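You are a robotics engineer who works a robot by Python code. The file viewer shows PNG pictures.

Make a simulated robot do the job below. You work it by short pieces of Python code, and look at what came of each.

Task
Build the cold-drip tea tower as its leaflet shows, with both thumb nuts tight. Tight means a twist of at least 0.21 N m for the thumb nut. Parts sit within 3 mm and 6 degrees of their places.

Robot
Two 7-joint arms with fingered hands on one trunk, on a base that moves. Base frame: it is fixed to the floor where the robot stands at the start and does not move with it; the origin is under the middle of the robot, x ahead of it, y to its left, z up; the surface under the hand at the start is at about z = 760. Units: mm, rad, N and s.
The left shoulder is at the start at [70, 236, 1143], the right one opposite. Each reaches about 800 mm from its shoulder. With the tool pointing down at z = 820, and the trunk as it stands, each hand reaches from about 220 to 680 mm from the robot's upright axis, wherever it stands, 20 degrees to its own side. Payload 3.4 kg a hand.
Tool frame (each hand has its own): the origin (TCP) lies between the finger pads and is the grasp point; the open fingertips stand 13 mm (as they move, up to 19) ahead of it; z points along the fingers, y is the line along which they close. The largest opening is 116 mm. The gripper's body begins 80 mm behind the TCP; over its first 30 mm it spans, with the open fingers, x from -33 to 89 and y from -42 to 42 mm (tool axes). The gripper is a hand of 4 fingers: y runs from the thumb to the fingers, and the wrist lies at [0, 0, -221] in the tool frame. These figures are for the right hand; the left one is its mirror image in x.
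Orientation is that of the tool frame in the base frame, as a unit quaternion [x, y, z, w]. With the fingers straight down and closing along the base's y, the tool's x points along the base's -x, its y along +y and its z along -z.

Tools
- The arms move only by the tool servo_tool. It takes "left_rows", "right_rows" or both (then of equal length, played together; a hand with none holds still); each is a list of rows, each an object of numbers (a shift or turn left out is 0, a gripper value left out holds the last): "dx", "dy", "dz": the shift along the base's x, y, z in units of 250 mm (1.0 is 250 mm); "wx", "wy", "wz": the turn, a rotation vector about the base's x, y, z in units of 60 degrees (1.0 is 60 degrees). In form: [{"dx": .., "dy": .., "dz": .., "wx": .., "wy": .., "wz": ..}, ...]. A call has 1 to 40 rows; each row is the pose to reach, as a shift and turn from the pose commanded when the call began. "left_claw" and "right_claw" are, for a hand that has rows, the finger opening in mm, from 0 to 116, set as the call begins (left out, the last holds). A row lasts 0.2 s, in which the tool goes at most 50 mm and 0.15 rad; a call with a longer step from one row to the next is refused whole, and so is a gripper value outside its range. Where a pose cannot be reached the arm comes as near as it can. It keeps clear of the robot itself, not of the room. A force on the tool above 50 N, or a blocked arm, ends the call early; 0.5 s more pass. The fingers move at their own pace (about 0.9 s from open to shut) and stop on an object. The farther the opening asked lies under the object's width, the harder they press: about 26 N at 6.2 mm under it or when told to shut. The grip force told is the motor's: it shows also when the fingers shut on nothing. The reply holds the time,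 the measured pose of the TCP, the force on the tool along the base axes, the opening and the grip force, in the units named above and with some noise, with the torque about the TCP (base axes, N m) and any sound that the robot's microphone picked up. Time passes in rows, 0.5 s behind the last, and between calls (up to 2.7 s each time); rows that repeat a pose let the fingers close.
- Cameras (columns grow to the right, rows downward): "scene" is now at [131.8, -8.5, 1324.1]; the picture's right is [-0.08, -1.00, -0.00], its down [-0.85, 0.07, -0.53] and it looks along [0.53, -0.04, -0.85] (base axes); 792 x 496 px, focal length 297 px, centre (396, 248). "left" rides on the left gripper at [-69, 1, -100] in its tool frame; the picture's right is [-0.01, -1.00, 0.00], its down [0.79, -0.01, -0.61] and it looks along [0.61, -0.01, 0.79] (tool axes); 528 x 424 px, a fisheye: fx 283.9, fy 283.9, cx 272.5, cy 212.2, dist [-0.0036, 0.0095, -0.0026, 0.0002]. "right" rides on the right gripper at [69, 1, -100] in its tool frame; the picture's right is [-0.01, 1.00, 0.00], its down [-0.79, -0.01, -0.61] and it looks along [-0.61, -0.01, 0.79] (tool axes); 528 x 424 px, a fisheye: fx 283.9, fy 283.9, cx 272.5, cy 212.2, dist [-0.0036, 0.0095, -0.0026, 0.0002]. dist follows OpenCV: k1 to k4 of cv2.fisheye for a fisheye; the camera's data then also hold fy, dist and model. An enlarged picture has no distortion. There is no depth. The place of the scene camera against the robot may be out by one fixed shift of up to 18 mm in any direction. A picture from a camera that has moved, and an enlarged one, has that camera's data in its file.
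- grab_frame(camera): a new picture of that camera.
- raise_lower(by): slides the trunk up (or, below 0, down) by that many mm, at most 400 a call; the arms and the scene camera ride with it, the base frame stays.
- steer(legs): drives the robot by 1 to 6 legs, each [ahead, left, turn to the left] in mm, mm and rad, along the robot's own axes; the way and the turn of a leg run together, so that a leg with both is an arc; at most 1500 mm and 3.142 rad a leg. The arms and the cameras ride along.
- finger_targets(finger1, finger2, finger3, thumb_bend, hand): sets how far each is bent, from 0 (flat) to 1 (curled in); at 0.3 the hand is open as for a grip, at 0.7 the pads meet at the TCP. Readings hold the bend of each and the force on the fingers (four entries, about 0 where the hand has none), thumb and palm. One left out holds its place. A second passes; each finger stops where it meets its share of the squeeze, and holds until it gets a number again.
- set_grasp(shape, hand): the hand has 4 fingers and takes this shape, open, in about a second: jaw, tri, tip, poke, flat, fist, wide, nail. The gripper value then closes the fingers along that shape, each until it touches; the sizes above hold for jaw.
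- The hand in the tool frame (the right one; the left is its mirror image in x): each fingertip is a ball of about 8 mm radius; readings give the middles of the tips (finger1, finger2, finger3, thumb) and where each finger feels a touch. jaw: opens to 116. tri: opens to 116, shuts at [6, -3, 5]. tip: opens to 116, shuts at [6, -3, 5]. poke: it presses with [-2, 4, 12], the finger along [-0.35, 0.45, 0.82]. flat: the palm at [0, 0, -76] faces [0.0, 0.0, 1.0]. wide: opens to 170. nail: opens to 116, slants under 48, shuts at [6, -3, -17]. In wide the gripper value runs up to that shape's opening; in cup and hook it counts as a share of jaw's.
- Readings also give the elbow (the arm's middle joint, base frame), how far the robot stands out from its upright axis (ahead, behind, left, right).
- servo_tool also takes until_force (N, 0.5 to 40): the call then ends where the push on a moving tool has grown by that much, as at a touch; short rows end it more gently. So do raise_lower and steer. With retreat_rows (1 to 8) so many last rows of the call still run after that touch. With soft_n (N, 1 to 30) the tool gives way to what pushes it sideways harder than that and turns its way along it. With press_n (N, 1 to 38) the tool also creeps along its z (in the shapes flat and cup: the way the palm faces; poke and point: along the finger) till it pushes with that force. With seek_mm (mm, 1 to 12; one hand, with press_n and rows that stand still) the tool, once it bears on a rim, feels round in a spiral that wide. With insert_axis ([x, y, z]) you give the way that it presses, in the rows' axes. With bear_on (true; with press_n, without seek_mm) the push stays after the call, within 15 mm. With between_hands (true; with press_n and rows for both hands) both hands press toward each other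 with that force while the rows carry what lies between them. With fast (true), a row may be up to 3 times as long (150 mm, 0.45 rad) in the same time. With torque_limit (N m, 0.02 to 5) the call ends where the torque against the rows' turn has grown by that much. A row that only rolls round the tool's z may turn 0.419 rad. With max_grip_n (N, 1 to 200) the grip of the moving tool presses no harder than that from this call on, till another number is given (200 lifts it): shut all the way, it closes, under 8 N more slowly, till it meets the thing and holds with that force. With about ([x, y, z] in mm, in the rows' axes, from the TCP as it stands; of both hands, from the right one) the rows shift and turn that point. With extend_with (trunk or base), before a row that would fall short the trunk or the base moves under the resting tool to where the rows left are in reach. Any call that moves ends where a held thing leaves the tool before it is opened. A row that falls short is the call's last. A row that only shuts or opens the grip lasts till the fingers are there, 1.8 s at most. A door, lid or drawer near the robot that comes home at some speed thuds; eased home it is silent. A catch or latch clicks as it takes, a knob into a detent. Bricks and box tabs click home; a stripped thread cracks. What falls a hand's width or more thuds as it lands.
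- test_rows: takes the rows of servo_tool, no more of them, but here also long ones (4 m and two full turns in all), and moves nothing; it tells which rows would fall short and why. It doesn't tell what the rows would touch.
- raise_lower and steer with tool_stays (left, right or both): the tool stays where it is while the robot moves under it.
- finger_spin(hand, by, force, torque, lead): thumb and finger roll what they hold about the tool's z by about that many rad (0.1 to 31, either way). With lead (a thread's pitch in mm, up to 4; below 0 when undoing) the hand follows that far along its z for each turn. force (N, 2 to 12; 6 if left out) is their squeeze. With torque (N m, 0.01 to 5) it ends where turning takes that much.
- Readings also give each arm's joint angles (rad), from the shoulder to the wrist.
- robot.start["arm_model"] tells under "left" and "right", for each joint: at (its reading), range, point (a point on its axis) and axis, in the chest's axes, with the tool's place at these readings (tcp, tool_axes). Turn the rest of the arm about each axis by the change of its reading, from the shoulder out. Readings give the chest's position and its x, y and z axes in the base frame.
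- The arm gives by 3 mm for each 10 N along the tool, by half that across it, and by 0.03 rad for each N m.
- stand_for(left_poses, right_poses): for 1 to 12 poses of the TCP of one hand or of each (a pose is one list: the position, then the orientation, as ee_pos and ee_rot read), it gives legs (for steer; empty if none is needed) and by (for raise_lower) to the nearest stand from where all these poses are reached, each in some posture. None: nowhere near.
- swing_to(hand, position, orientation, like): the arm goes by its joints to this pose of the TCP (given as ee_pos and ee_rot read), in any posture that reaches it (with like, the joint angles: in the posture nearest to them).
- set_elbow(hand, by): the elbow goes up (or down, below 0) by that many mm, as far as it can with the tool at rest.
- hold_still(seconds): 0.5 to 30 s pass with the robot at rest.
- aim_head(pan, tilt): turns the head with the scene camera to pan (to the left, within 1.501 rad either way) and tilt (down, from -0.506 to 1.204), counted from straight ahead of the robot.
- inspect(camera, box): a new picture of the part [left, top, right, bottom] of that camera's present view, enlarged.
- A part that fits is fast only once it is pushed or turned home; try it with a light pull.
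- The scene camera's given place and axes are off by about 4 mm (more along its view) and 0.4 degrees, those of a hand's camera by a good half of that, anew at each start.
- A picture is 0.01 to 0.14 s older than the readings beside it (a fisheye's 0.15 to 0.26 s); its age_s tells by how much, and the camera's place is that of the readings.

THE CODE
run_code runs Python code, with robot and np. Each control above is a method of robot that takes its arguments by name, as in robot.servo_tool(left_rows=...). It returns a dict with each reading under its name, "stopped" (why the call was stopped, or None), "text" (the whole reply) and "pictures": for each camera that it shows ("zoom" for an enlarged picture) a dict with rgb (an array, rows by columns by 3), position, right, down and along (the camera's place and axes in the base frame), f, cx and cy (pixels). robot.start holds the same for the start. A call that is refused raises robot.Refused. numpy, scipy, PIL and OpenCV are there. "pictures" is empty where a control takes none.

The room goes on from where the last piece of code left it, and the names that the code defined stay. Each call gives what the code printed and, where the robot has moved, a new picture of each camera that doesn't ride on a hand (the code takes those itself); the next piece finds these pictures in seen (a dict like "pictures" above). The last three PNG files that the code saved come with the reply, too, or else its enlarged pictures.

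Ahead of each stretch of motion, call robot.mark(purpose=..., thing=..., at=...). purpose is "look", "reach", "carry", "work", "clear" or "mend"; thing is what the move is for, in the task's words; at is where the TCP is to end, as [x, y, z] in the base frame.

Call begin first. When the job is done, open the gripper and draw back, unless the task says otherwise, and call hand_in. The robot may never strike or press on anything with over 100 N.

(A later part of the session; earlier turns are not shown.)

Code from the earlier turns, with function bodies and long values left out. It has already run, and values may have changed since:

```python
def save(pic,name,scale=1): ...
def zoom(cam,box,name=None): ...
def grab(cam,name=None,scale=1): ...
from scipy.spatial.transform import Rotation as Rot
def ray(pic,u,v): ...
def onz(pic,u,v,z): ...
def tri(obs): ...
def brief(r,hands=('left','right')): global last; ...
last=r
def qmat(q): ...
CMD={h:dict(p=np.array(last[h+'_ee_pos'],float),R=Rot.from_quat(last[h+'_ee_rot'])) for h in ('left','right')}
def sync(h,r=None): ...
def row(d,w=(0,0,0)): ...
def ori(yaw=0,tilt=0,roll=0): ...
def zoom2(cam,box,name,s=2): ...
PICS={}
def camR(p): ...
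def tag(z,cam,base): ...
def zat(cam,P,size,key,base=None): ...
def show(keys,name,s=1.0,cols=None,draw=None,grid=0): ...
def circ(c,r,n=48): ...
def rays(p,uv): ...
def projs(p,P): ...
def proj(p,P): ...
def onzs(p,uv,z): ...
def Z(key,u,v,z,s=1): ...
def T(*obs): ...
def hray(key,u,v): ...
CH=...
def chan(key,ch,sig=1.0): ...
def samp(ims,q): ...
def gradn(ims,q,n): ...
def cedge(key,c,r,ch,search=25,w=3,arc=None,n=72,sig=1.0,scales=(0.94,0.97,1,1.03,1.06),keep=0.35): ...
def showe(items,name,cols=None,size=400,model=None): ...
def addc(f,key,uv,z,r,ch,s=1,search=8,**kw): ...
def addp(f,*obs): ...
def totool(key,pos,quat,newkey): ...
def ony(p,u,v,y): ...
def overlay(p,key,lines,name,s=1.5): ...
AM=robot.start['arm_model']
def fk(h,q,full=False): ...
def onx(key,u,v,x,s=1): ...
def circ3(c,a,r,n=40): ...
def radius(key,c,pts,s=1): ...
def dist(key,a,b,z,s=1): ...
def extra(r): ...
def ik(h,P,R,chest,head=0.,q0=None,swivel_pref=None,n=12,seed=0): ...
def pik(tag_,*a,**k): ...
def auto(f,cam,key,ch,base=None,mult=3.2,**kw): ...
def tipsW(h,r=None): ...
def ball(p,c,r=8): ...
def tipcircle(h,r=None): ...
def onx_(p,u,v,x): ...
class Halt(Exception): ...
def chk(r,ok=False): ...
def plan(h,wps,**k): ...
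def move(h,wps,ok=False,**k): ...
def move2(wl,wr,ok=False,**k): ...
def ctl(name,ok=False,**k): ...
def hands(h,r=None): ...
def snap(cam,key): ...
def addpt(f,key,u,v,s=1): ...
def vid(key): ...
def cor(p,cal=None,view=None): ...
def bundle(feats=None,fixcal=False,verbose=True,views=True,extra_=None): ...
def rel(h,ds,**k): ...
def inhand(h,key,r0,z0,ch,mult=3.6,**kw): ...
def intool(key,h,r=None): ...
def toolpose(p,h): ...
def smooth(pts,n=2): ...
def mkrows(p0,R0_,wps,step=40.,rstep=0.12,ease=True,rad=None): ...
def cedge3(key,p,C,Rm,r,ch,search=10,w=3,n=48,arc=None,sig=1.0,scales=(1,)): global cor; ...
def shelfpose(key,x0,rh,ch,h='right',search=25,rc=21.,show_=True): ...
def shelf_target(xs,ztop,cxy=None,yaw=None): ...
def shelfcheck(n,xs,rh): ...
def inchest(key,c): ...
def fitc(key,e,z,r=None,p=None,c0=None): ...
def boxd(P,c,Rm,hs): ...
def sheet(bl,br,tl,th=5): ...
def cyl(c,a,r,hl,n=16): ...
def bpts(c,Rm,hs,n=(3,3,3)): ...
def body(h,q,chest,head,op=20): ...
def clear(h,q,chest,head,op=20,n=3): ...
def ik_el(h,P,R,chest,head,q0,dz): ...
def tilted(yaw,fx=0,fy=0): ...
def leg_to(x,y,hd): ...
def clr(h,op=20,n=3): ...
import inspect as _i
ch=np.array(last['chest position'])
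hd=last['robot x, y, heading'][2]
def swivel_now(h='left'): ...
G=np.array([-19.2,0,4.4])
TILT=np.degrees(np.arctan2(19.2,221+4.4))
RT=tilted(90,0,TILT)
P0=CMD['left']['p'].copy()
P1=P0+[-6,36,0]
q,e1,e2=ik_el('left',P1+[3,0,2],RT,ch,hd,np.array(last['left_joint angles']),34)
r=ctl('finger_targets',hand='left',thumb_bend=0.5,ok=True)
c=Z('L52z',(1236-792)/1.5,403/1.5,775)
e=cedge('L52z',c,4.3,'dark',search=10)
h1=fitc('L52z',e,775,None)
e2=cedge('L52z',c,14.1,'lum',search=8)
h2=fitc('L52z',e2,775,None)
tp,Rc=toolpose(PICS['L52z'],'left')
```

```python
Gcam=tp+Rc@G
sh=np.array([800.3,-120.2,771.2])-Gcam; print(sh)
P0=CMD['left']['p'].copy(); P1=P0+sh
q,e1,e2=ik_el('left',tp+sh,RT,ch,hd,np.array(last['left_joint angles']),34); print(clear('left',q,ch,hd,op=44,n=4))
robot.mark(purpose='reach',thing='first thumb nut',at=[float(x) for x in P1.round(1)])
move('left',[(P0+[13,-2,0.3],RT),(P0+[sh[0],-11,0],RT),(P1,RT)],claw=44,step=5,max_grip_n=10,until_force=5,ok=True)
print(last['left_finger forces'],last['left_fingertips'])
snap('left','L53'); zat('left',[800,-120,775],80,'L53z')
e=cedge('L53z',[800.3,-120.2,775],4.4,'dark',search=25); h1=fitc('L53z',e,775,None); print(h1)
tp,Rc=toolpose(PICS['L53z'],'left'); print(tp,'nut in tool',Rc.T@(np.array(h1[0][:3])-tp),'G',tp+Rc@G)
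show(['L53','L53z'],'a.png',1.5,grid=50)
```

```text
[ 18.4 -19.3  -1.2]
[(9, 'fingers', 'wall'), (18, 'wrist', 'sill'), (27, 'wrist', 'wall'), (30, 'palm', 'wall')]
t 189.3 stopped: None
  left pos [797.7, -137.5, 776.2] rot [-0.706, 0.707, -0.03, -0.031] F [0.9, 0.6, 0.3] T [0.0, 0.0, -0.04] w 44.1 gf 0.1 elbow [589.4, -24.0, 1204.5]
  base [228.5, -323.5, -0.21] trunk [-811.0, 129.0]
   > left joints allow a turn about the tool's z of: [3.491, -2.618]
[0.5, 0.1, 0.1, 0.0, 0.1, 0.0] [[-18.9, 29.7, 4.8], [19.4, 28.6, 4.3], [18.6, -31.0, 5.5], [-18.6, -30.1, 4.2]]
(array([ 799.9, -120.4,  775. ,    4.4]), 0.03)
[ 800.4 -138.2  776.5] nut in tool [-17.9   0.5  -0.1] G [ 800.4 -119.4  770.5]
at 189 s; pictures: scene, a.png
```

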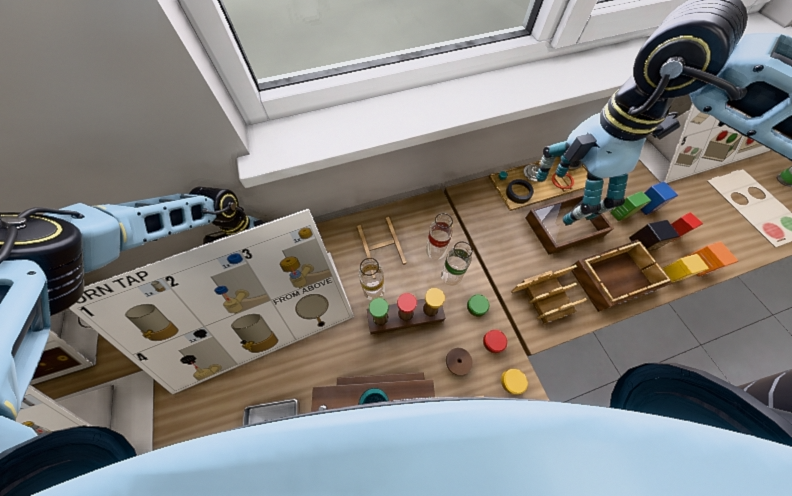

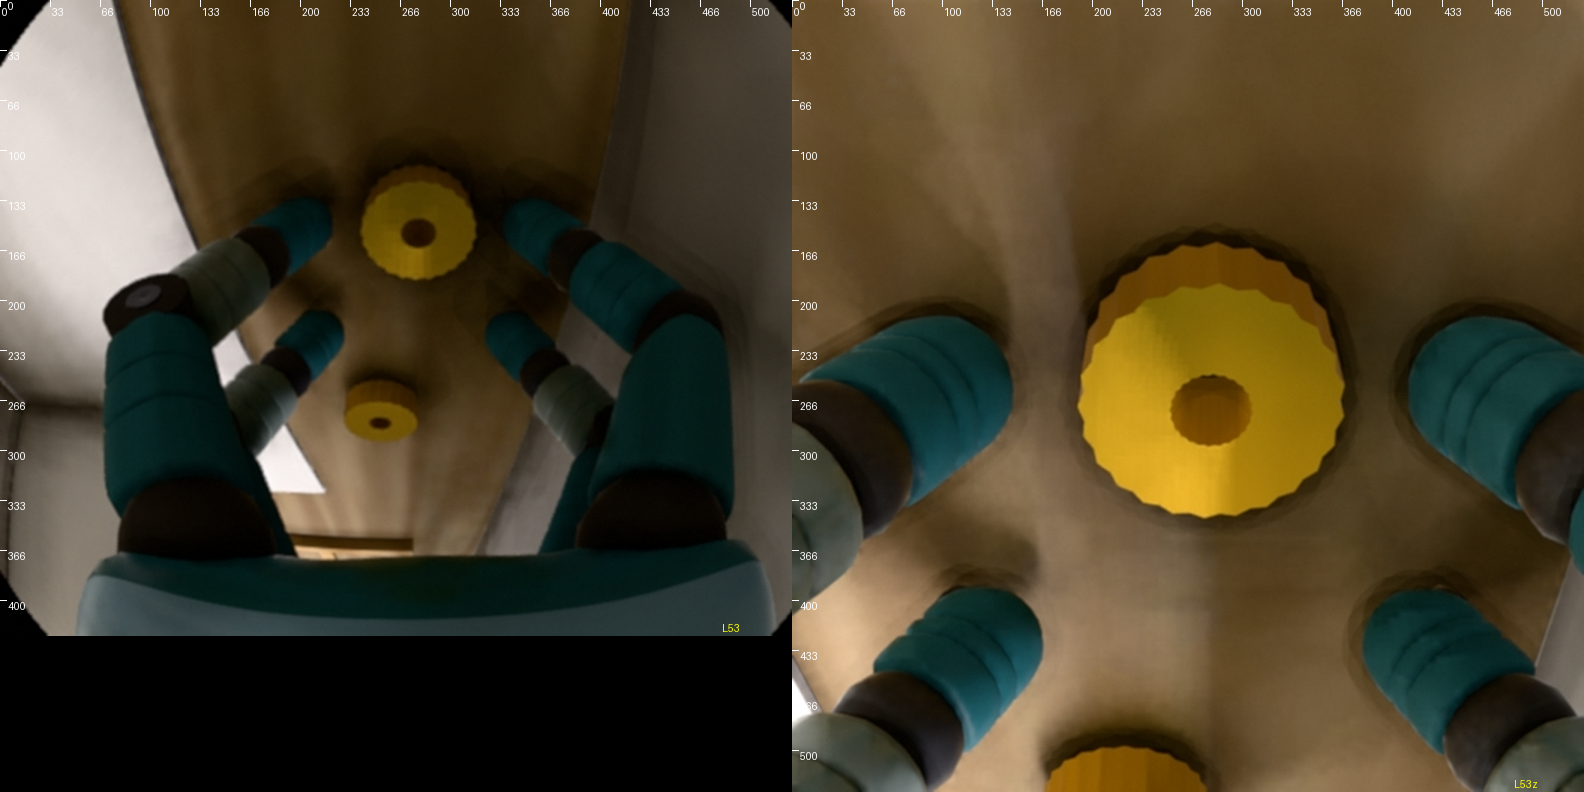

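```python
r=ctl('servo_tool',left_rows=[row([0,0,0],[0,0,0])]*2,left_claw=16,max_grip_n=8,ok=True)
print({k:r[k] for k in r if k.startswith('left') and k[5:] in('finger forces','fingertips','touch','grip_width','gripper_force','mean force')})
snap('left','L54'); zat('left',[800,-120,775],80,'L54z')
ff=r['left_finger forces']
if ff[0]>1.5 and ff[4]>1.5:
    robot.mark(purpose='carry',thing='first thumb nut',at=[374.4,-280,1045])
    rel('left',[[-3,0,12]],step=4,ok=True)
    print({k:last[k] for k in last if k.startswith('left') and k[5:] in('finger forces','fingertips','touch','grip_width','gripper_force')})
snap('left','L55'); zat('left',[797,-120,787],80,'L55z')
show(['L54z','L55z'],'a.png',1.5,grid=50)
```

```text
t 190.5 stopped: None
  left pos [797.7, -137.7, 776.2] rot [-0.706, 0.707, -0.03, -0.031] F [1.0, -0.1, 0.2] T [-0.01, 0.0, 0.01] w 21.0 gf 8.2 elbow [589.4, -24.0, 1204.5]
  right pos [554.3, -710.9, 1100.5] rot [-0.695, 0.719, 0.001, 0.002] F [-0.3, 0.1, 0.8] T [0.0, -0.02, 0.01] w 69.6 gf 0.1 elbow [276.2, -843.5, 1295.6]
  base [228.5, -323.5, -0.21] trunk [-811.0, 129.0]
   > left joints allow a turn about the tool's z of: [3.491, -2.618]
{'left_mean force': [-0.16, 0.12, 0.61], 'left_grip_width': 21.0, 'left_gripper_force': 8.2, 'left_finger forces': [8.3, 0.0, 0.1, 0.1, 7.2, 0.0], 'left_fingertips': [[-19.6, 18.7, 3.9], [18.3, 6.9, 0.2], [18.8, -7.6, 1.3], [-19.1, -18.6, 4.1]], 'left_touch': [[-21.4, 14.5, 5.0], None, None, [-21.3, -13.6, 3.9]]}
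t 191.9 stopped: None
  left pos [795.4, -138.5, 787.1] rot [-0.706, 0.707, -0.031, -0.031] F [0.1, 0.2, -0.5] T [0.04, -0.02, -0.01] w 21.0 gf 8.1 elbow [591.8, -11.6, 1212.2]
  base [228.5, -323.5, -0.21] trunk [-811.0, 129.0]
   > left joints allow a turn about the tool's z of: [3.491, -2.618]
{'left_grip_width': 21.0, 'left_gripper_force': 8.1, 'left_finger forces': [7.3, 0.1, 0.0, 0.1, 7.2, 0.0], 'left_fingertips': [[-19.3, 19.2, 4.8], [19.1, 6.8, 1.0], [18.8, -7.6, 1.3], [-19.1, -18.6, 4.1]], 'left_touch': [[-19.6, 12.9, 5.3], None, None, [-20.9, -14.1, 4.1]]}
at 192 s; pictures: scene, a.png
```

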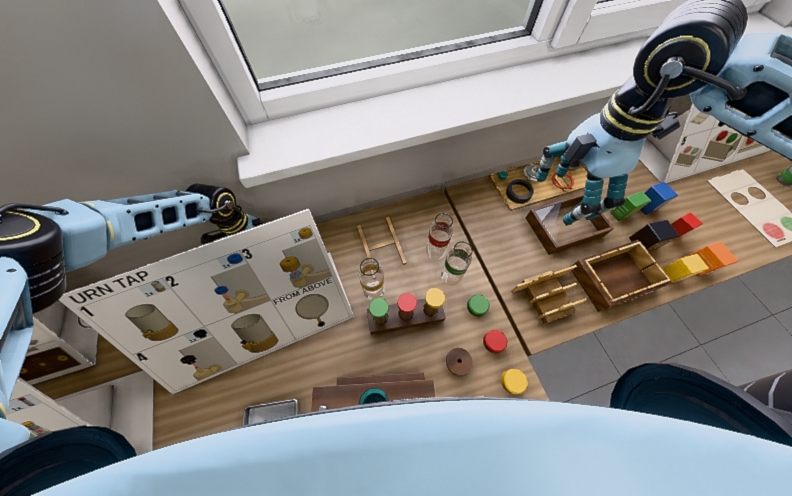

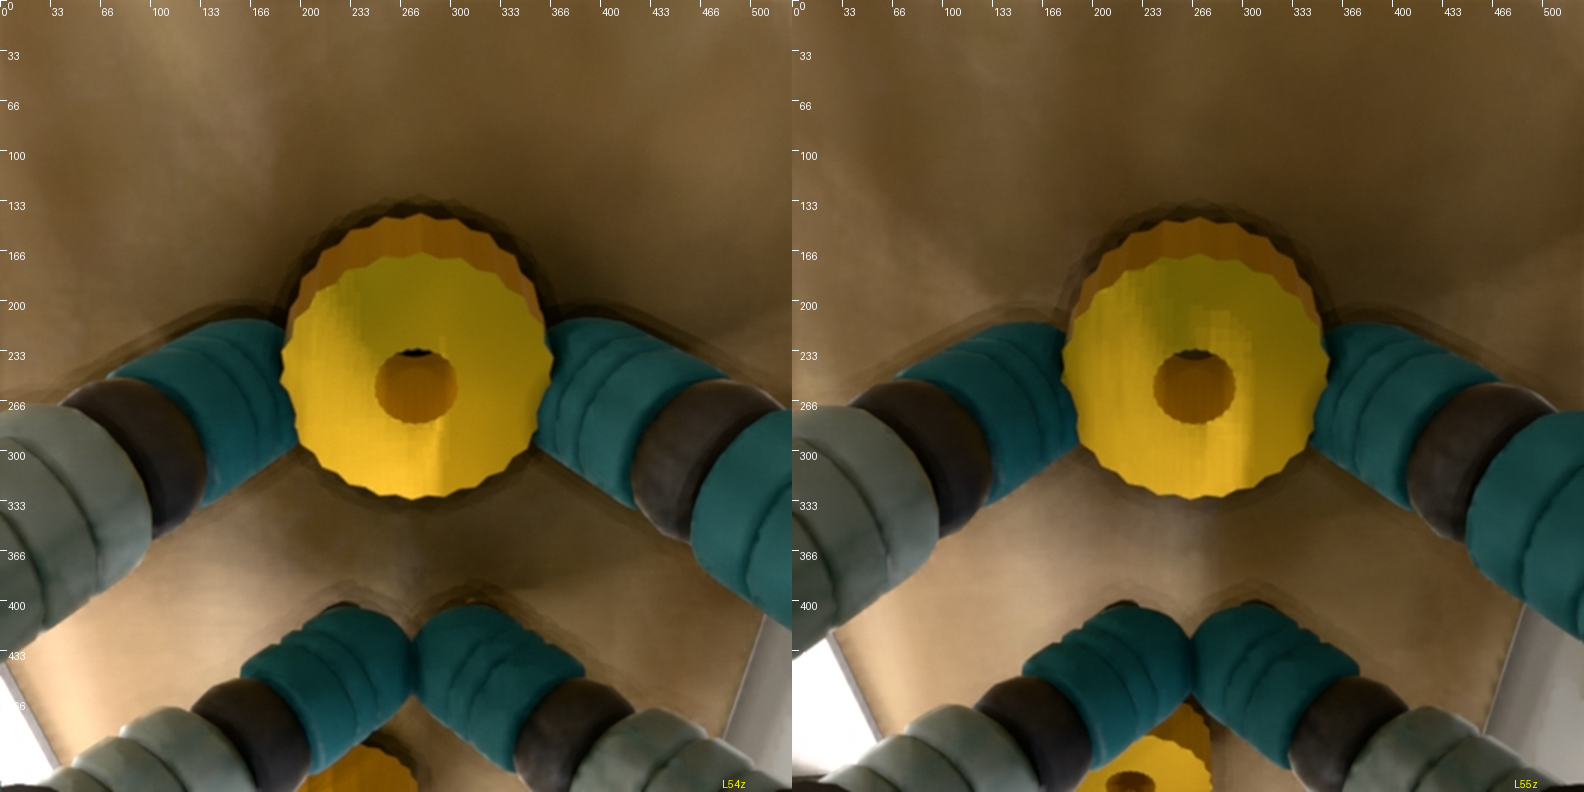

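```python
am=robot.start['arm_model']['left']
print(am.keys() if isinstance(am,dict) else type(am))
print([j['range'] for j in (am['joints'] if 'joints' in am else [])] if isinstance(am,dict) else None)
print(AM['left'].keys() if isinstance(AM['left'],dict) else AM['left'])
RODS={'L':np.array([374.4,-261.8,1040.3]),'R':np.array([340.3,-393.8,1040.3])}
def npose(g,yaw,tilt=TILT):
    """TCP pose with the pinch point at g, hand turned by yaw about the vertical through it"""
    R=Rot.from_euler('z',yaw-90,degrees=True)*tilted(90,0,tilt)
    return np.array(g,float)-R.apply(G),R
q0=np.array(last['left_joint angles'])
for back in (160,200,240):
  for cz in (1304,1380):
    b=np.array([228.5,-323.5])-back*np.array([np.cos(-.21),np.sin(-.21)])
    chs=np.array([b[0]+6.5,b[1]-1,cz])
    for k in 'LR':
        P,R=npose(RODS[k]+[0,0,5],0)
        for s in (-30,0,20):
            q,e1,e2=ik_el('left',P,R,chs,-.21,q0,s)
            print(back,cz,k,s,round(e1,1),round(e2),np.round(q,2).tolist())
```

```text
dict_keys(['at', 'range', 'point', 'axis', 'slides', 'tcp', 'tool_axes'])
[]
dict_keys(['at', 'range', 'point', 'axis', 'slides', 'tcp', 'tool_axes'])
160 1304 L -30 0.0 -30 [0.89, 0.62, -1.13, 2.41, -1.85, 1.95, 0.27]
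160 1304 L 0 0.0 0 [1.53, 0.71, -1.66, 2.41, -1.6, 1.49, 0.34]
160 1304 L 20 0.0 20 [1.94, 0.62, -2.01, 2.41, -1.43, 1.18, 0.32]
160 1304 R -30 0.0 -30 [1.06, 0.12, -1.34, 2.03, -1.89, 1.89, 0.45]
160 1304 R 0 0.0 0 [1.53, 0.15, -1.65, 2.03, -1.57, 1.48, 0.52]
160 1304 R 20 0.0 20 [1.83, 0.1, -1.85, 2.03, -1.36, 1.19, 0.49]
160 1380 L -30 0.0 -30 [0.78, 0.68, -1.28, 2.33, -2.09, 1.78, 0.15]
160 1380 L 0 0.0 0 [1.42, 0.68, -1.86, 2.33, -1.84, 1.36, 0.33]
160 1380 L 20 0.0 20 [1.79, 0.53, -2.17, 2.33, -1.69, 1.06, 0.39]
160 1380 R -30 0.0 -30 [0.96, 0.17, -1.48, 1.97, -2.05, 1.74, 0.37]
160 1380 R 0 0.0 0 [1.42, 0.13, -1.81, 1.97, -1.73, 1.35, 0.5]
160 1380 R 20 0.0 20 [1.71, 0.03, -2.01, 1.97, -1.53, 1.07, 0.52]
200 1304 L -30 0.0 -30 [0.91, 0.6, -1.09, 2.28, -1.86, 1.95, 0.14]
200 1304 L 0 0.0 0 [1.52, 0.71, -1.64, 2.28, -1.58, 1.5, 0.21]
200 1304 L 20 0.0 20 [1.93, 0.62, -2.01, 2.28, -1.4, 1.2, 0.18]
200 1304 R -30 0.0 -30 [1.08, 0.13, -1.29, 1.92, -1.9, 1.89, 0.32]
200 1304 R 0 0.0 0 [1.52, 0.18, -1.64, 1.92, -1.56, 1.49, 0.38]
200 1304 R 20 0.0 20 [1.82, 0.12, -1.86, 1.92, -1.33, 1.22, 0.35]
200 1380 L -30 0.0 -30 [0.79, 0.64, -1.21, 2.2, -2.07, 1.79, 0.04]
200 1380 L 0 0.0 0 [1.4, 0.68, -1.8, 2.2, -1.79, 1.37, 0.19]
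200 1380 L 20 0.0 20 [1.77, 0.55, -2.14, 2.2, -1.62, 1.08, 0.24]
200 1380 R -30 0.0 -30 [0.97, 0.17, -1.42, 1.86, -2.05, 1.74, 0.24]
200 1380 R 0 0.0 0 [1.42, 0.15, -1.78, 1.86, -1.71, 1.36, 0.36]
200 1380 R 20 0.0 20 [1.69, 0.06, -2.01, 1.86, -1.48, 1.1, 0.37]
240 1304 L -30 0.0 -30 [0.94, 0.57, -1.06, 2.13, -1.87, 1.94, 0.02]
240 1304 L 0 0.0 0 [1.52, 0.68, -1.63, 2.13, -1.57, 1.51, 0.09]
240 1304 L 20 0.0 20 [1.9, 0.6, -2.01, 2.13, -1.37, 1.22, 0.06]
240 1304 R -30 0.0 -30 [1.1, 0.12, -1.26, 1.79, -1.91, 1.88, 0.19]
240 1304 R 0 0.0 0 [1.52, 0.18, -1.63, 1.79, -1.55, 1.5, 0.25]
240 1304 R 20 0.0 20 [1.81, 0.13, -1.87, 1.79, -1.3, 1.24, 0.21]
240 1380 L -30 0.0 -30 [0.82, 0.6, -1.17, 2.06, -2.05, 1.79, -0.07]
240 1380 L 0 0.0 0 [1.39, 0.65, -1.75, 2.06, -1.75, 1.38, 0.07]
240 1380 L 20 0.0 20 [1.75, 0.54, -2.11, 2.06, -1.55, 1.1, 0.09]
240 1380 R -30 0.0 -30 [0.99, 0.15, -1.37, 1.73, -2.04, 1.73, 0.12]
240 1380 R 0 0.0 0 [1.41, 0.16, -1.76, 1.73, -1.68, 1.37, 0.23]
240 1380 R 20 0.0 20 [1.68, 0.07, -2.0, 1.73, -1.43, 1.12, 0.23]
at 192 s; pictures: none, as the robot has not moved
```

```python
print(am['range'])
P0=CMD['left']['p'].copy(); q=q0.copy()
for z,x,y in [(820,790,-130),(880,788,-125),(950,788,-122),(1020,788,-120),(1070,785,-120)]:
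    for s in (34,15,0):
        qq,e1,e2=ik_el('left',np.array([x,y,z],float),RT,ch,hd,q,s); print(z,s,round(e2),np.round(qq,2).tolist(),clear('left',qq,ch,hd,op=22,n=3))
```

```text
[[-1.15192, 2.96706], [-0.40143, 2.56563], [-2.56563, 2.56563], [0.03491, 2.51327], [-2.86234, 2.86234], [-2.00713, 2.00713], [-3.00197, 3.00197]]
820 34 34 [1.39, 0.7, -2.23, 1.19, -1.29, 0.76, 0.6] [(27, 'fingers', 'wall'), (33, 'wrist', 'sill'), (35, 'wrist', 'wall')]
820 15 15 [1.15, 0.79, -1.8, 1.19, -1.59, 0.93, 0.63] [(27, 'fingers', 'wall'), (34, 'wrist', 'sill'), (35, 'wrist', 'wall')]
820 0 0 [0.93, 0.79, -1.43, 1.19, -1.8, 1.07, 0.61] [(27, 'fingers', 'wall'), (33, 'wrist', 'sill'), (35, 'wrist', 'wall')]
880 34 34 [1.61, 0.8, -2.32, 1.39, -1.29, 0.82, 0.66] [(29, 'fingers', 'wall'), (30, 'camera', 'sill'), (36, 'palm', 'sill')]
880 15 15 [1.31, 0.91, -1.85, 1.39, -1.58, 1.02, 0.7] [(29, 'fingers', 'wall'), (30, 'camera', 'sill'), (36, 'palm', 'sill')]
880 0 0 [1.03, 0.92, -1.43, 1.39, -1.78, 1.18, 0.68] [(29, 'fingers', 'wall'), (30, 'camera', 'sill'), (36, 'palm', 'sill')]
950 34 34 [1.86, 0.86, -2.43, 1.54, -1.23, 0.91, 0.68] [(29, 'fingers', 'wall'), (33, 'camera', 'sill'), (35, 'fingers', 'sill')]
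950 15 15 [1.53, 1.0, -1.93, 1.54, -1.51, 1.12, 0.73] [(29, 'fingers', 'wall'), (33, 'camera', 'sill'), (35, 'fingers', 'sill')]
950 0 0 [1.18, 1.02, -1.45, 1.54, -1.7, 1.29, 0.72] [(29, 'fingers', 'wall'), (33, 'camera', 'sill'), (35, 'fingers', 'sill')]
1020 34 34 [2.1, 0.88, -2.52, 1.62, -1.14, 1.01, 0.66] [(29, 'fingers', 'wall'), (37, 'fingers', 'sill'), (37, 'wrist', 'wall')]
1020 15 15 [1.77, 1.04, -2.03, 1.62, -1.41, 1.23, 0.73] [(29, 'fingers', 'wall'), (36, 'wrist', 'wall'), (37, 'fingers', 'sill')]
1020 0 0 [1.37, 1.08, -1.51, 1.62, -1.61, 1.41, 0.75] [(29, 'fingers', 'wall'), (36, 'wrist', 'wall'), (37, 'fingers', 'sill')]
1070 34 31 [2.23, 0.9, -2.52, 1.66, -1.11, 1.12, 0.67] [(32, 'fingers', 'wall'), (40, 'wrist', 'wall'), (45, 'palm', 'wall')]
1070 15 15 [1.94, 1.05, -2.09, 1.66, -1.34, 1.31, 0.74] [(32, 'fingers', 'wall'), (39, 'wrist', 'wall'), (45, 'palm', 'wall')]
1070 0 0 [1.53, 1.1, -1.56, 1.66, -1.53, 1.49, 0.76] [(32, 'fingers', 'wall'), (39, 'wrist', 'wall'), (45, 'palm', 'wall')]
at 192 s; pictures: none, as the robot has not moved
```

```python
robot.mark(purpose='carry',thing='first thumb nut',at=[374.4,-280,1045])
move('left',[(np.array([787,-127,830.]),RT),(np.array([785,-120,950.]),RT),(np.array([782,-118,1075.]),RT)],step=30)
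ff=last['left_finger forces']; print(ff,last['left_grip_width'],clr('left'))
assert ff[0]>4 and ff[4]>4
ctl('steer',legs=[[-200,0,0]])
print(last['left_finger forces'],last['chest position'],last['left_joint angles'])
snap('left','L56'); snap('scene','S56')
show(['L56'],'a.png',1.5)
```

```text
t 194.5 stopped: None
  left pos [783.3, -117.0, 1076.1] rot [-0.706, 0.707, -0.031, -0.031] F [0.6, 0.1, -0.8] T [-0.01, 0.01, 0.04] w 20.6 gf 7.7 elbow [540.4, 84.7, 1341.2]
  base [228.5, -323.5, -0.21] trunk [-811.0, 129.0]
   > left joints allow a turn about the tool's z of: [3.665, -2.269]
[6.9, 0.0, 0.1, 0.1, 6.9, 0.0] 20.6 [(34, 'fingers', 'wall'), (41, 'wrist', 'wall'), (46, 'palm', 'wall')]
t 196.6 stopped: None
  left pos [584.7, -76.0, 1076.6] rot [-0.706, 0.707, -0.032, -0.031] F [-0.1, 0.3, -0.6] T [-0.01, 0.02, -0.01] w 20.2 gf 7.9 elbow [346.2, 130.2, 1340.4]
  right pos [356.8, -667.4, 1102.4] rot [-0.695, 0.719, 0.0, 0.002] F [-0.3, 0.6, -0.3] T [-0.01, 0.02, -0.02] w 69.6 gf 0.0 elbow [80.3, -800.2, 1295.7]
  base [38.9, -282.0, -0.211] trunk [-811.0, 129.0]
[7.1, 0.0, 0.1, 0.1, 7.0, 0.0] [37.2, -281.0, 1304.2] [1.901, 1.08, -2.014, 1.67, -1.367, 1.347, 0.738]
at 197 s; pictures: scene, a.png
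```

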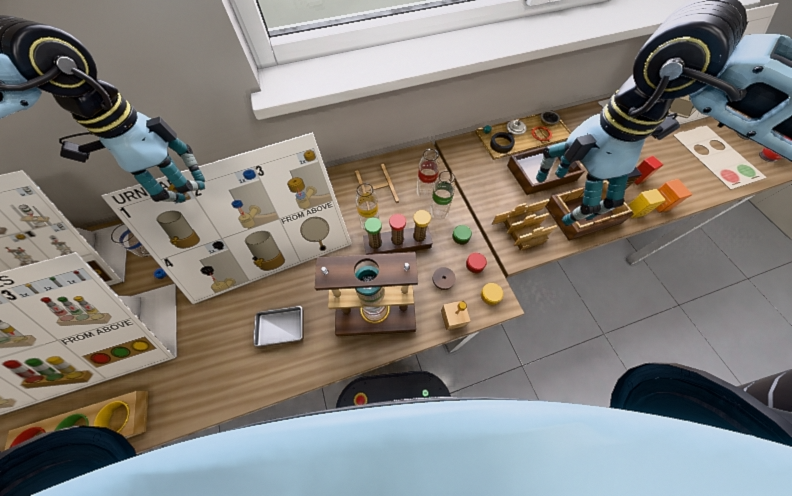

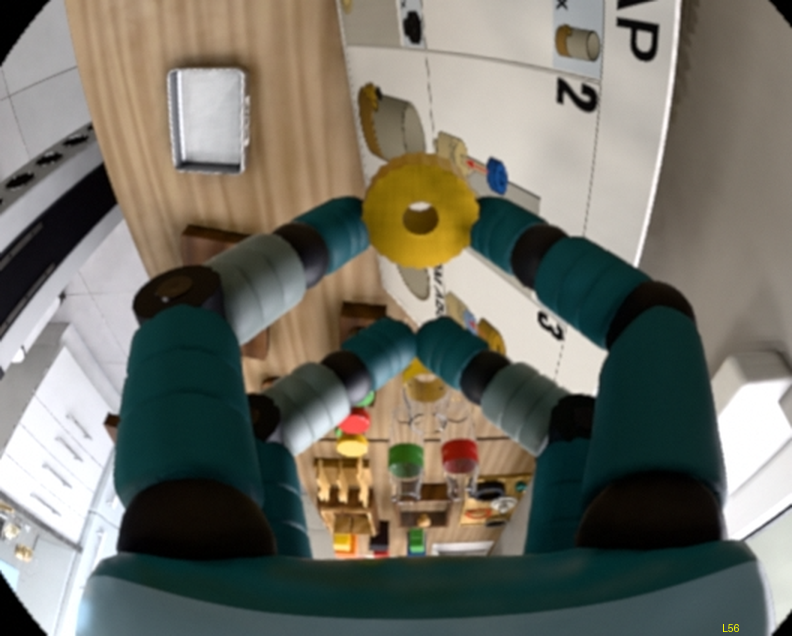

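```python
def nutzoom(key,size=48):
    p=snap('left',key); tp,Rc=toolpose(p,'left')
    zat('left',tp+Rc@np.array([-21,0,2.]),size,key+'z'); return key+'z'
k=nutzoom('L57')
show([k,'L54z','L55z'],'a.png',1.0,grid=50)
show([k],'b.png',2.0,grid=50)
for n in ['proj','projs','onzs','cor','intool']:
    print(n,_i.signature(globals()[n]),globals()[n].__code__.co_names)
print(CH.keys())
```

```text
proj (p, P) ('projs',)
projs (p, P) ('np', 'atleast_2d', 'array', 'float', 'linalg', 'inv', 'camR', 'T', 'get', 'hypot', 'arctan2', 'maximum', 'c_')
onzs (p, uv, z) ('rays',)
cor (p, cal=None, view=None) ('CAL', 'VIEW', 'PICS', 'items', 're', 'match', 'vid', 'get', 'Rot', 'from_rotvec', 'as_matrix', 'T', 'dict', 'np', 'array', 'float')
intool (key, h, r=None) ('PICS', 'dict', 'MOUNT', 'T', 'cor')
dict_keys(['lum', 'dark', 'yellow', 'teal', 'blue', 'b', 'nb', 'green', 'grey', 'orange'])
at 197 s; pictures: a.png, b.png
```

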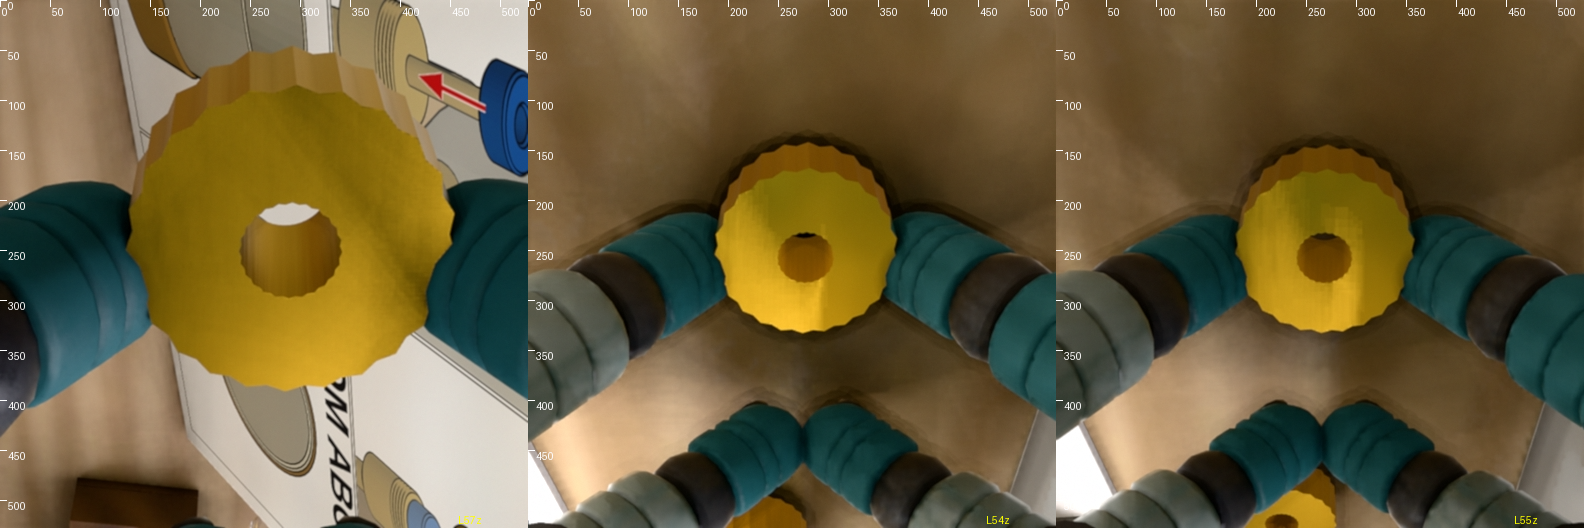

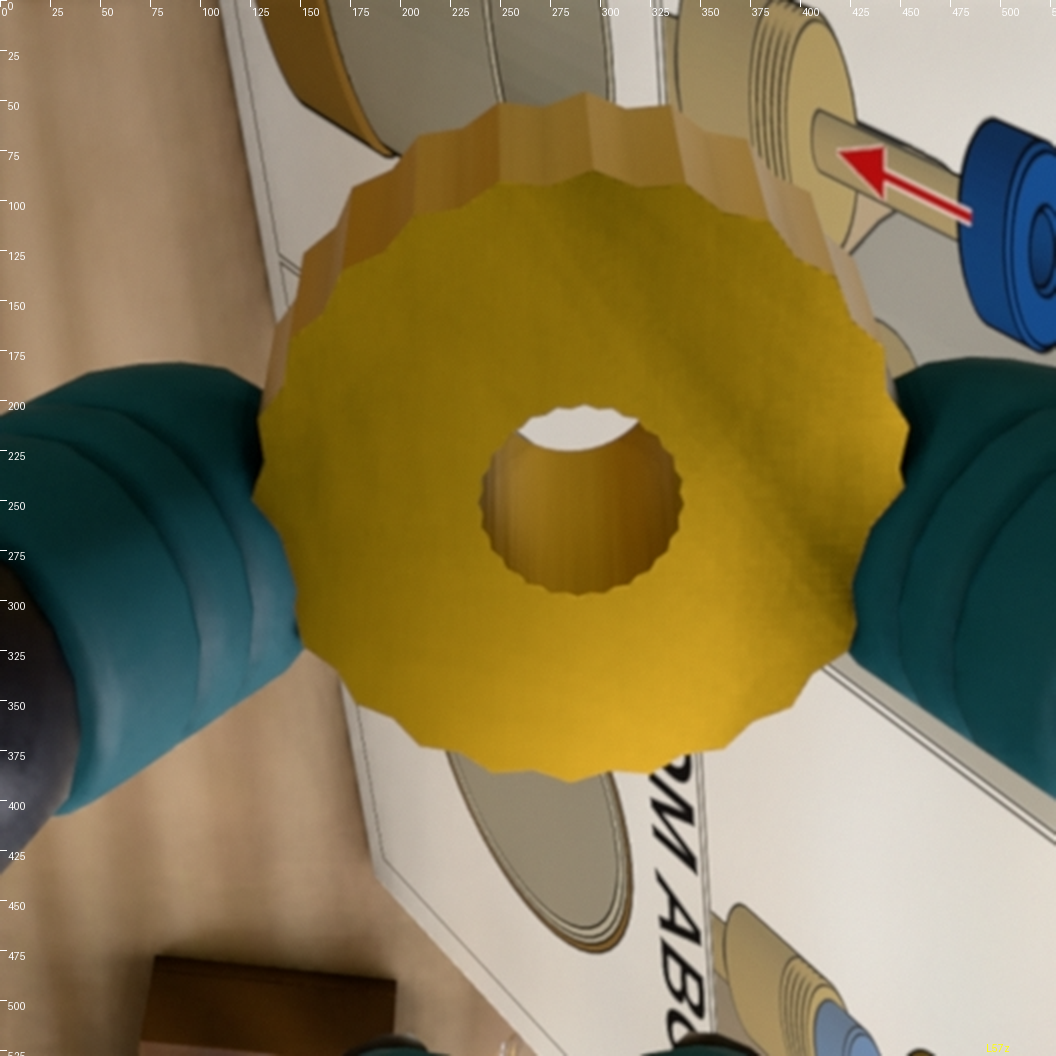

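```python
from scipy.optimize import least_squares
def nutfit(key,top,bot,holeb=None,H0=12,pic=None,rt=14.25,c0=(-21,0,1),fixH=None,holet=None):
    p=pic or intool(key,'left')
    top=np.array(top,float); bot=np.array(bot,float).reshape(-1,2)
    def frame(x):
        R=Rot.from_rotvec([x[3],x[4],0]).as_matrix(); return x[:3],R
    def ring(x,r,h,n):
        c,R=frame(x); a=np.arange(n)*2*np.pi/n+x[5]
        return projs(p,c+(np.c_[r*np.cos(a),r*np.sin(a),np.full(n,h)])@R.T)
    def near(pts,uv): 
        d=pts[:,None,:]-uv[None,:,:]; i=(d**2).sum(2).argmin(1); return d[np.arange(len(pts)),i].ravel()
    def f(x):
        r=[near(top,ring(x,rt,0,24))]
        if len(bot): r.append(near(bot,ring(x,rt,x[6],24)))
        if holeb is not None: r.append(near(np.array(holeb,float),ring(x,4.4,x[7],1440)))
        if fixH: r.append([(x[6]-fixH[0])*30,(x[7]-fixH[1])*30])
        r.append([(x[7]-H0)*0.01,(x[6]-H0)*0.01])
        return np.concatenate(r)
    def f0(x): return near(top,ring(np.r_[x,0,0,0],rt,0,1440))
    s0=least_squares(f0,np.r_[c0,0,0.])
    best=None
    for ph in np.radians([0,4,8,12]):
        s=least_squares(f,np.r_[s0.x,ph,H0,H0],loss='soft_l1',f_scale=1.5)
        if best is None or s.cost<best.cost: best=s
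    x=best.x; c,R=frame(x)
    print(key,'top c',c.round(2),'axis',R[:,2].round(3),'tilt about y,x',np.degrees(x[4]).round(1),np.degrees(x[3]).round(1),'Hwall,Hhole',x[6:8].round(1),'rms',np.sqrt(np.mean(best.fun**2)).round(2))
    return c,R[:,2],x
top=np.array([(594,170),(686,184),(771,220),(884,345),(909,428),(793,707),(724,748),(648,773),(571,782),(492,771),(421,745),(357,705),(303,648),(252,497),(258,420),(288,340),(343,271),(414,215),(499,183)])/2-0.25
bot=np.array([(586,92),(671,105),(748,141),(809,190),(498,103),(418,135),(353,187),(304,255)])/2-0.25
hb=np.array([(517,431),(545,447),(575,451),(610,441),(638,419)])/2-0.25
c57,a57,x57=nutfit('L57z',top,bot,hb)
print('vertical in tool',RT.inv().apply([0,0,-1]).round(3))
show(['L47z'],'a.png',2.0,grid=50)
```

```text
L57z top c [-22.2   0.1  -1.1] axis [-0.  0.  1.] tilt about y,x -1.5 -0.2 Hwall,Hhole [ 9.9 14.9] rms 0.56
vertical in tool [-0.1  0.   1. ]
at 197 s; pictures: a.png
```

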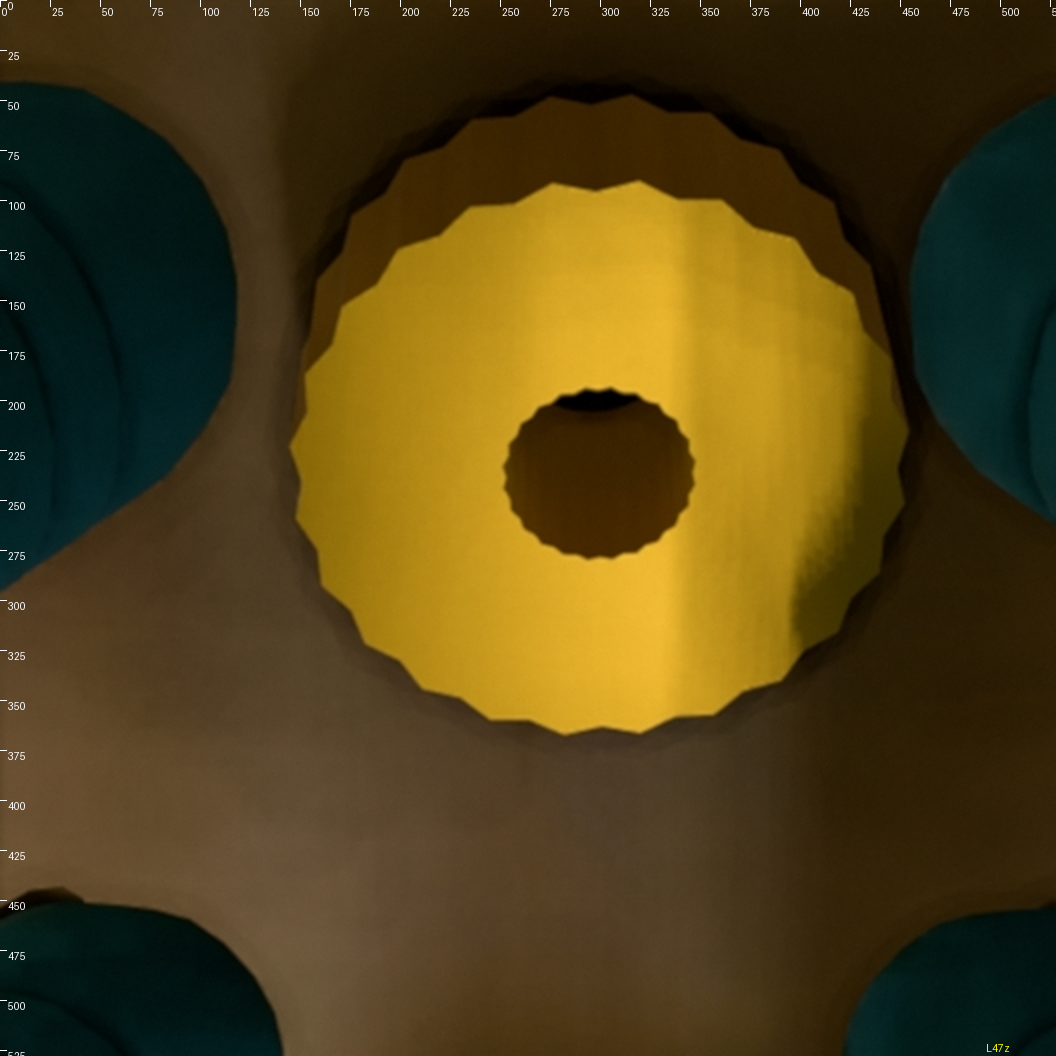

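```python
np.set_printoptions(precision=3,suppress=True)
top0=np.array([(553,182),(640,180),(723,200),(797,238),(854,293),(891,358),(909,431),(905,504),(881,573),(839,633),(782,681),(715,715),(640,733),(565,735),(490,720),(422,689),(364,644),(320,585),(295,518),(289,446),(305,373),(341,306),(398,249),(470,207)])/2-0.25
bot0=np.array([(551,96),(633,94),(711,113),(781,150),(835,202),(472,121),(403,160),(351,213),(316,281)])/2-0.25
hb0=np.array([(558,402),(578,409),(597,411),(620,407),(640,399)])/2-0.25
c,a,x=nutfit('L47z',top0,bot0,hb0,c0=(1,-1,27))
print(x[6:8]); H=x[6:8]
c57,a57,x57=nutfit('L57z',top,bot,hb,fixH=tuple(H))
print('vertical in tool',RT.inv().apply([0,0,-1]))
np.set_printoptions(precision=1,suppress=True)
```

```text
L47z top c [ 0.59 -1.08 26.08] axis [ 0.006 -0.008  1.   ] tilt about y,x 0.3 0.5 Hwall,Hhole [ 9.8 15.1] rms 0.35
[ 9.831 15.111]
L57z top c [-22.25   0.11  -1.14] axis [-0.023  0.004  1.   ] tilt about y,x -1.3 -0.2 Hwall,Hhole [ 9.8 15.1] rms 0.57
vertical in tool [-0.085  0.     0.996]
at 197 s; pictures: none, as the robot has not moved
```

```python
zat('scene',RODS['L'],50,'S56L'); zat('scene',RODS['R'],50,'S56R')
show(['S56L','S56R'],'a.png',1.0,grid=50,draw=[(circ(RODS['L'],2.9),(255,0,0)),(circ(RODS['R'],2.9),(255,0,0)),(circ(RODS['L']-[0,0,14.3],4),(0,255,0)),(circ(RODS['R']-[0,0,14.3],4),(0,255,0))])
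print(PICS['S56']['position'])
```

```text
[ 154.  -313.5 1479.2]
at 197 s; pictures: a.png
```

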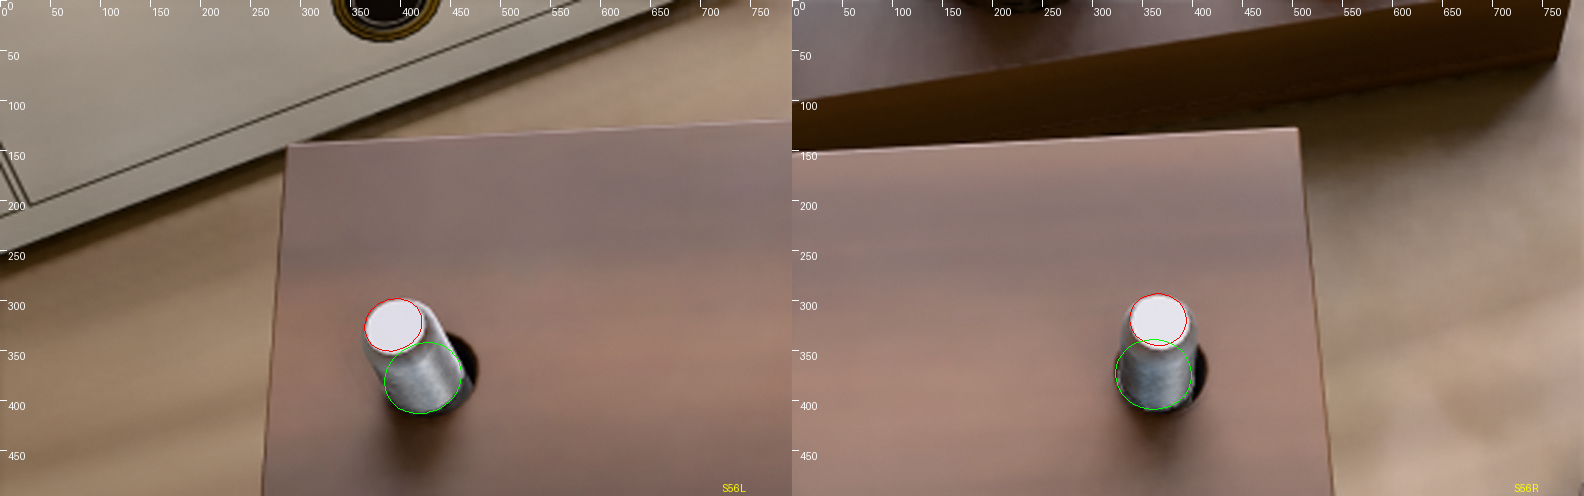

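```python
def pose_for(cb,ax,target,yaw):
    """hand pose that puts the tool point cb at target with the tool vector ax pointing straight down"""
    R0=ori(yaw); a=R0.apply(ax/np.linalg.norm(ax)); v=np.cross(a,[0,0,-1.]); s=np.linalg.norm(v)
    R=(Rot.from_rotvec(v/s*np.arcsin(s)) if s>1e-9 else Rot.identity())*R0
    return np.array(target,float)-R.apply(cb),R
YAW=148
cb=c57+15*a57
P1,R1=pose_for(cb,np.array([0.0,0,1]),RODS['L']+[0,0,54],YAW); print(P1,CMD['left']['p'])
robot.mark(purpose='carry',thing='first thumb nut',at=[float(x) for x in (P1-[0,0,56]).round(1)])
move('left',[(P1,R1)],step=40,rstep=0.14)
print(last['left_finger forces'],last['left_grip_width'],last['left_joint angles'])
k=nutzoom('L58',80); snap('scene','S58'); zat('scene',RODS['L']+[0,0,35],130,'S58z')
show([k,'S58z'],'a.png',1.2,grid=50,draw=[(circ(RODS['L'],2.9),(255,0,0))])
```

```text
[ 393.7 -273.6 1108.2] [ 584.7  -76.  1076.6]
t 199.0 stopped: None
  left pos [394.7, -272.8, 1106.5] rot [0.961, -0.276, 0.0, -0.002] F [-0.5, 0.4, -0.8] T [0.02, -0.01, 0.01] w 20.5 gf 7.5 elbow [391.8, 23.1, 1404.3]
  base [38.9, -282.0, -0.211] trunk [-811.0, 129.0]
   > left joints allow a turn about the tool's z of: [5.585, -0.349]
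[6.9, 0.0, 0.1, 0.1, 6.8, 0.0] 20.5 [2.03, 0.618, -1.923, 2.187, -1.304, 1.307, 2.686]
at 199 s; pictures: scene, a.png
```

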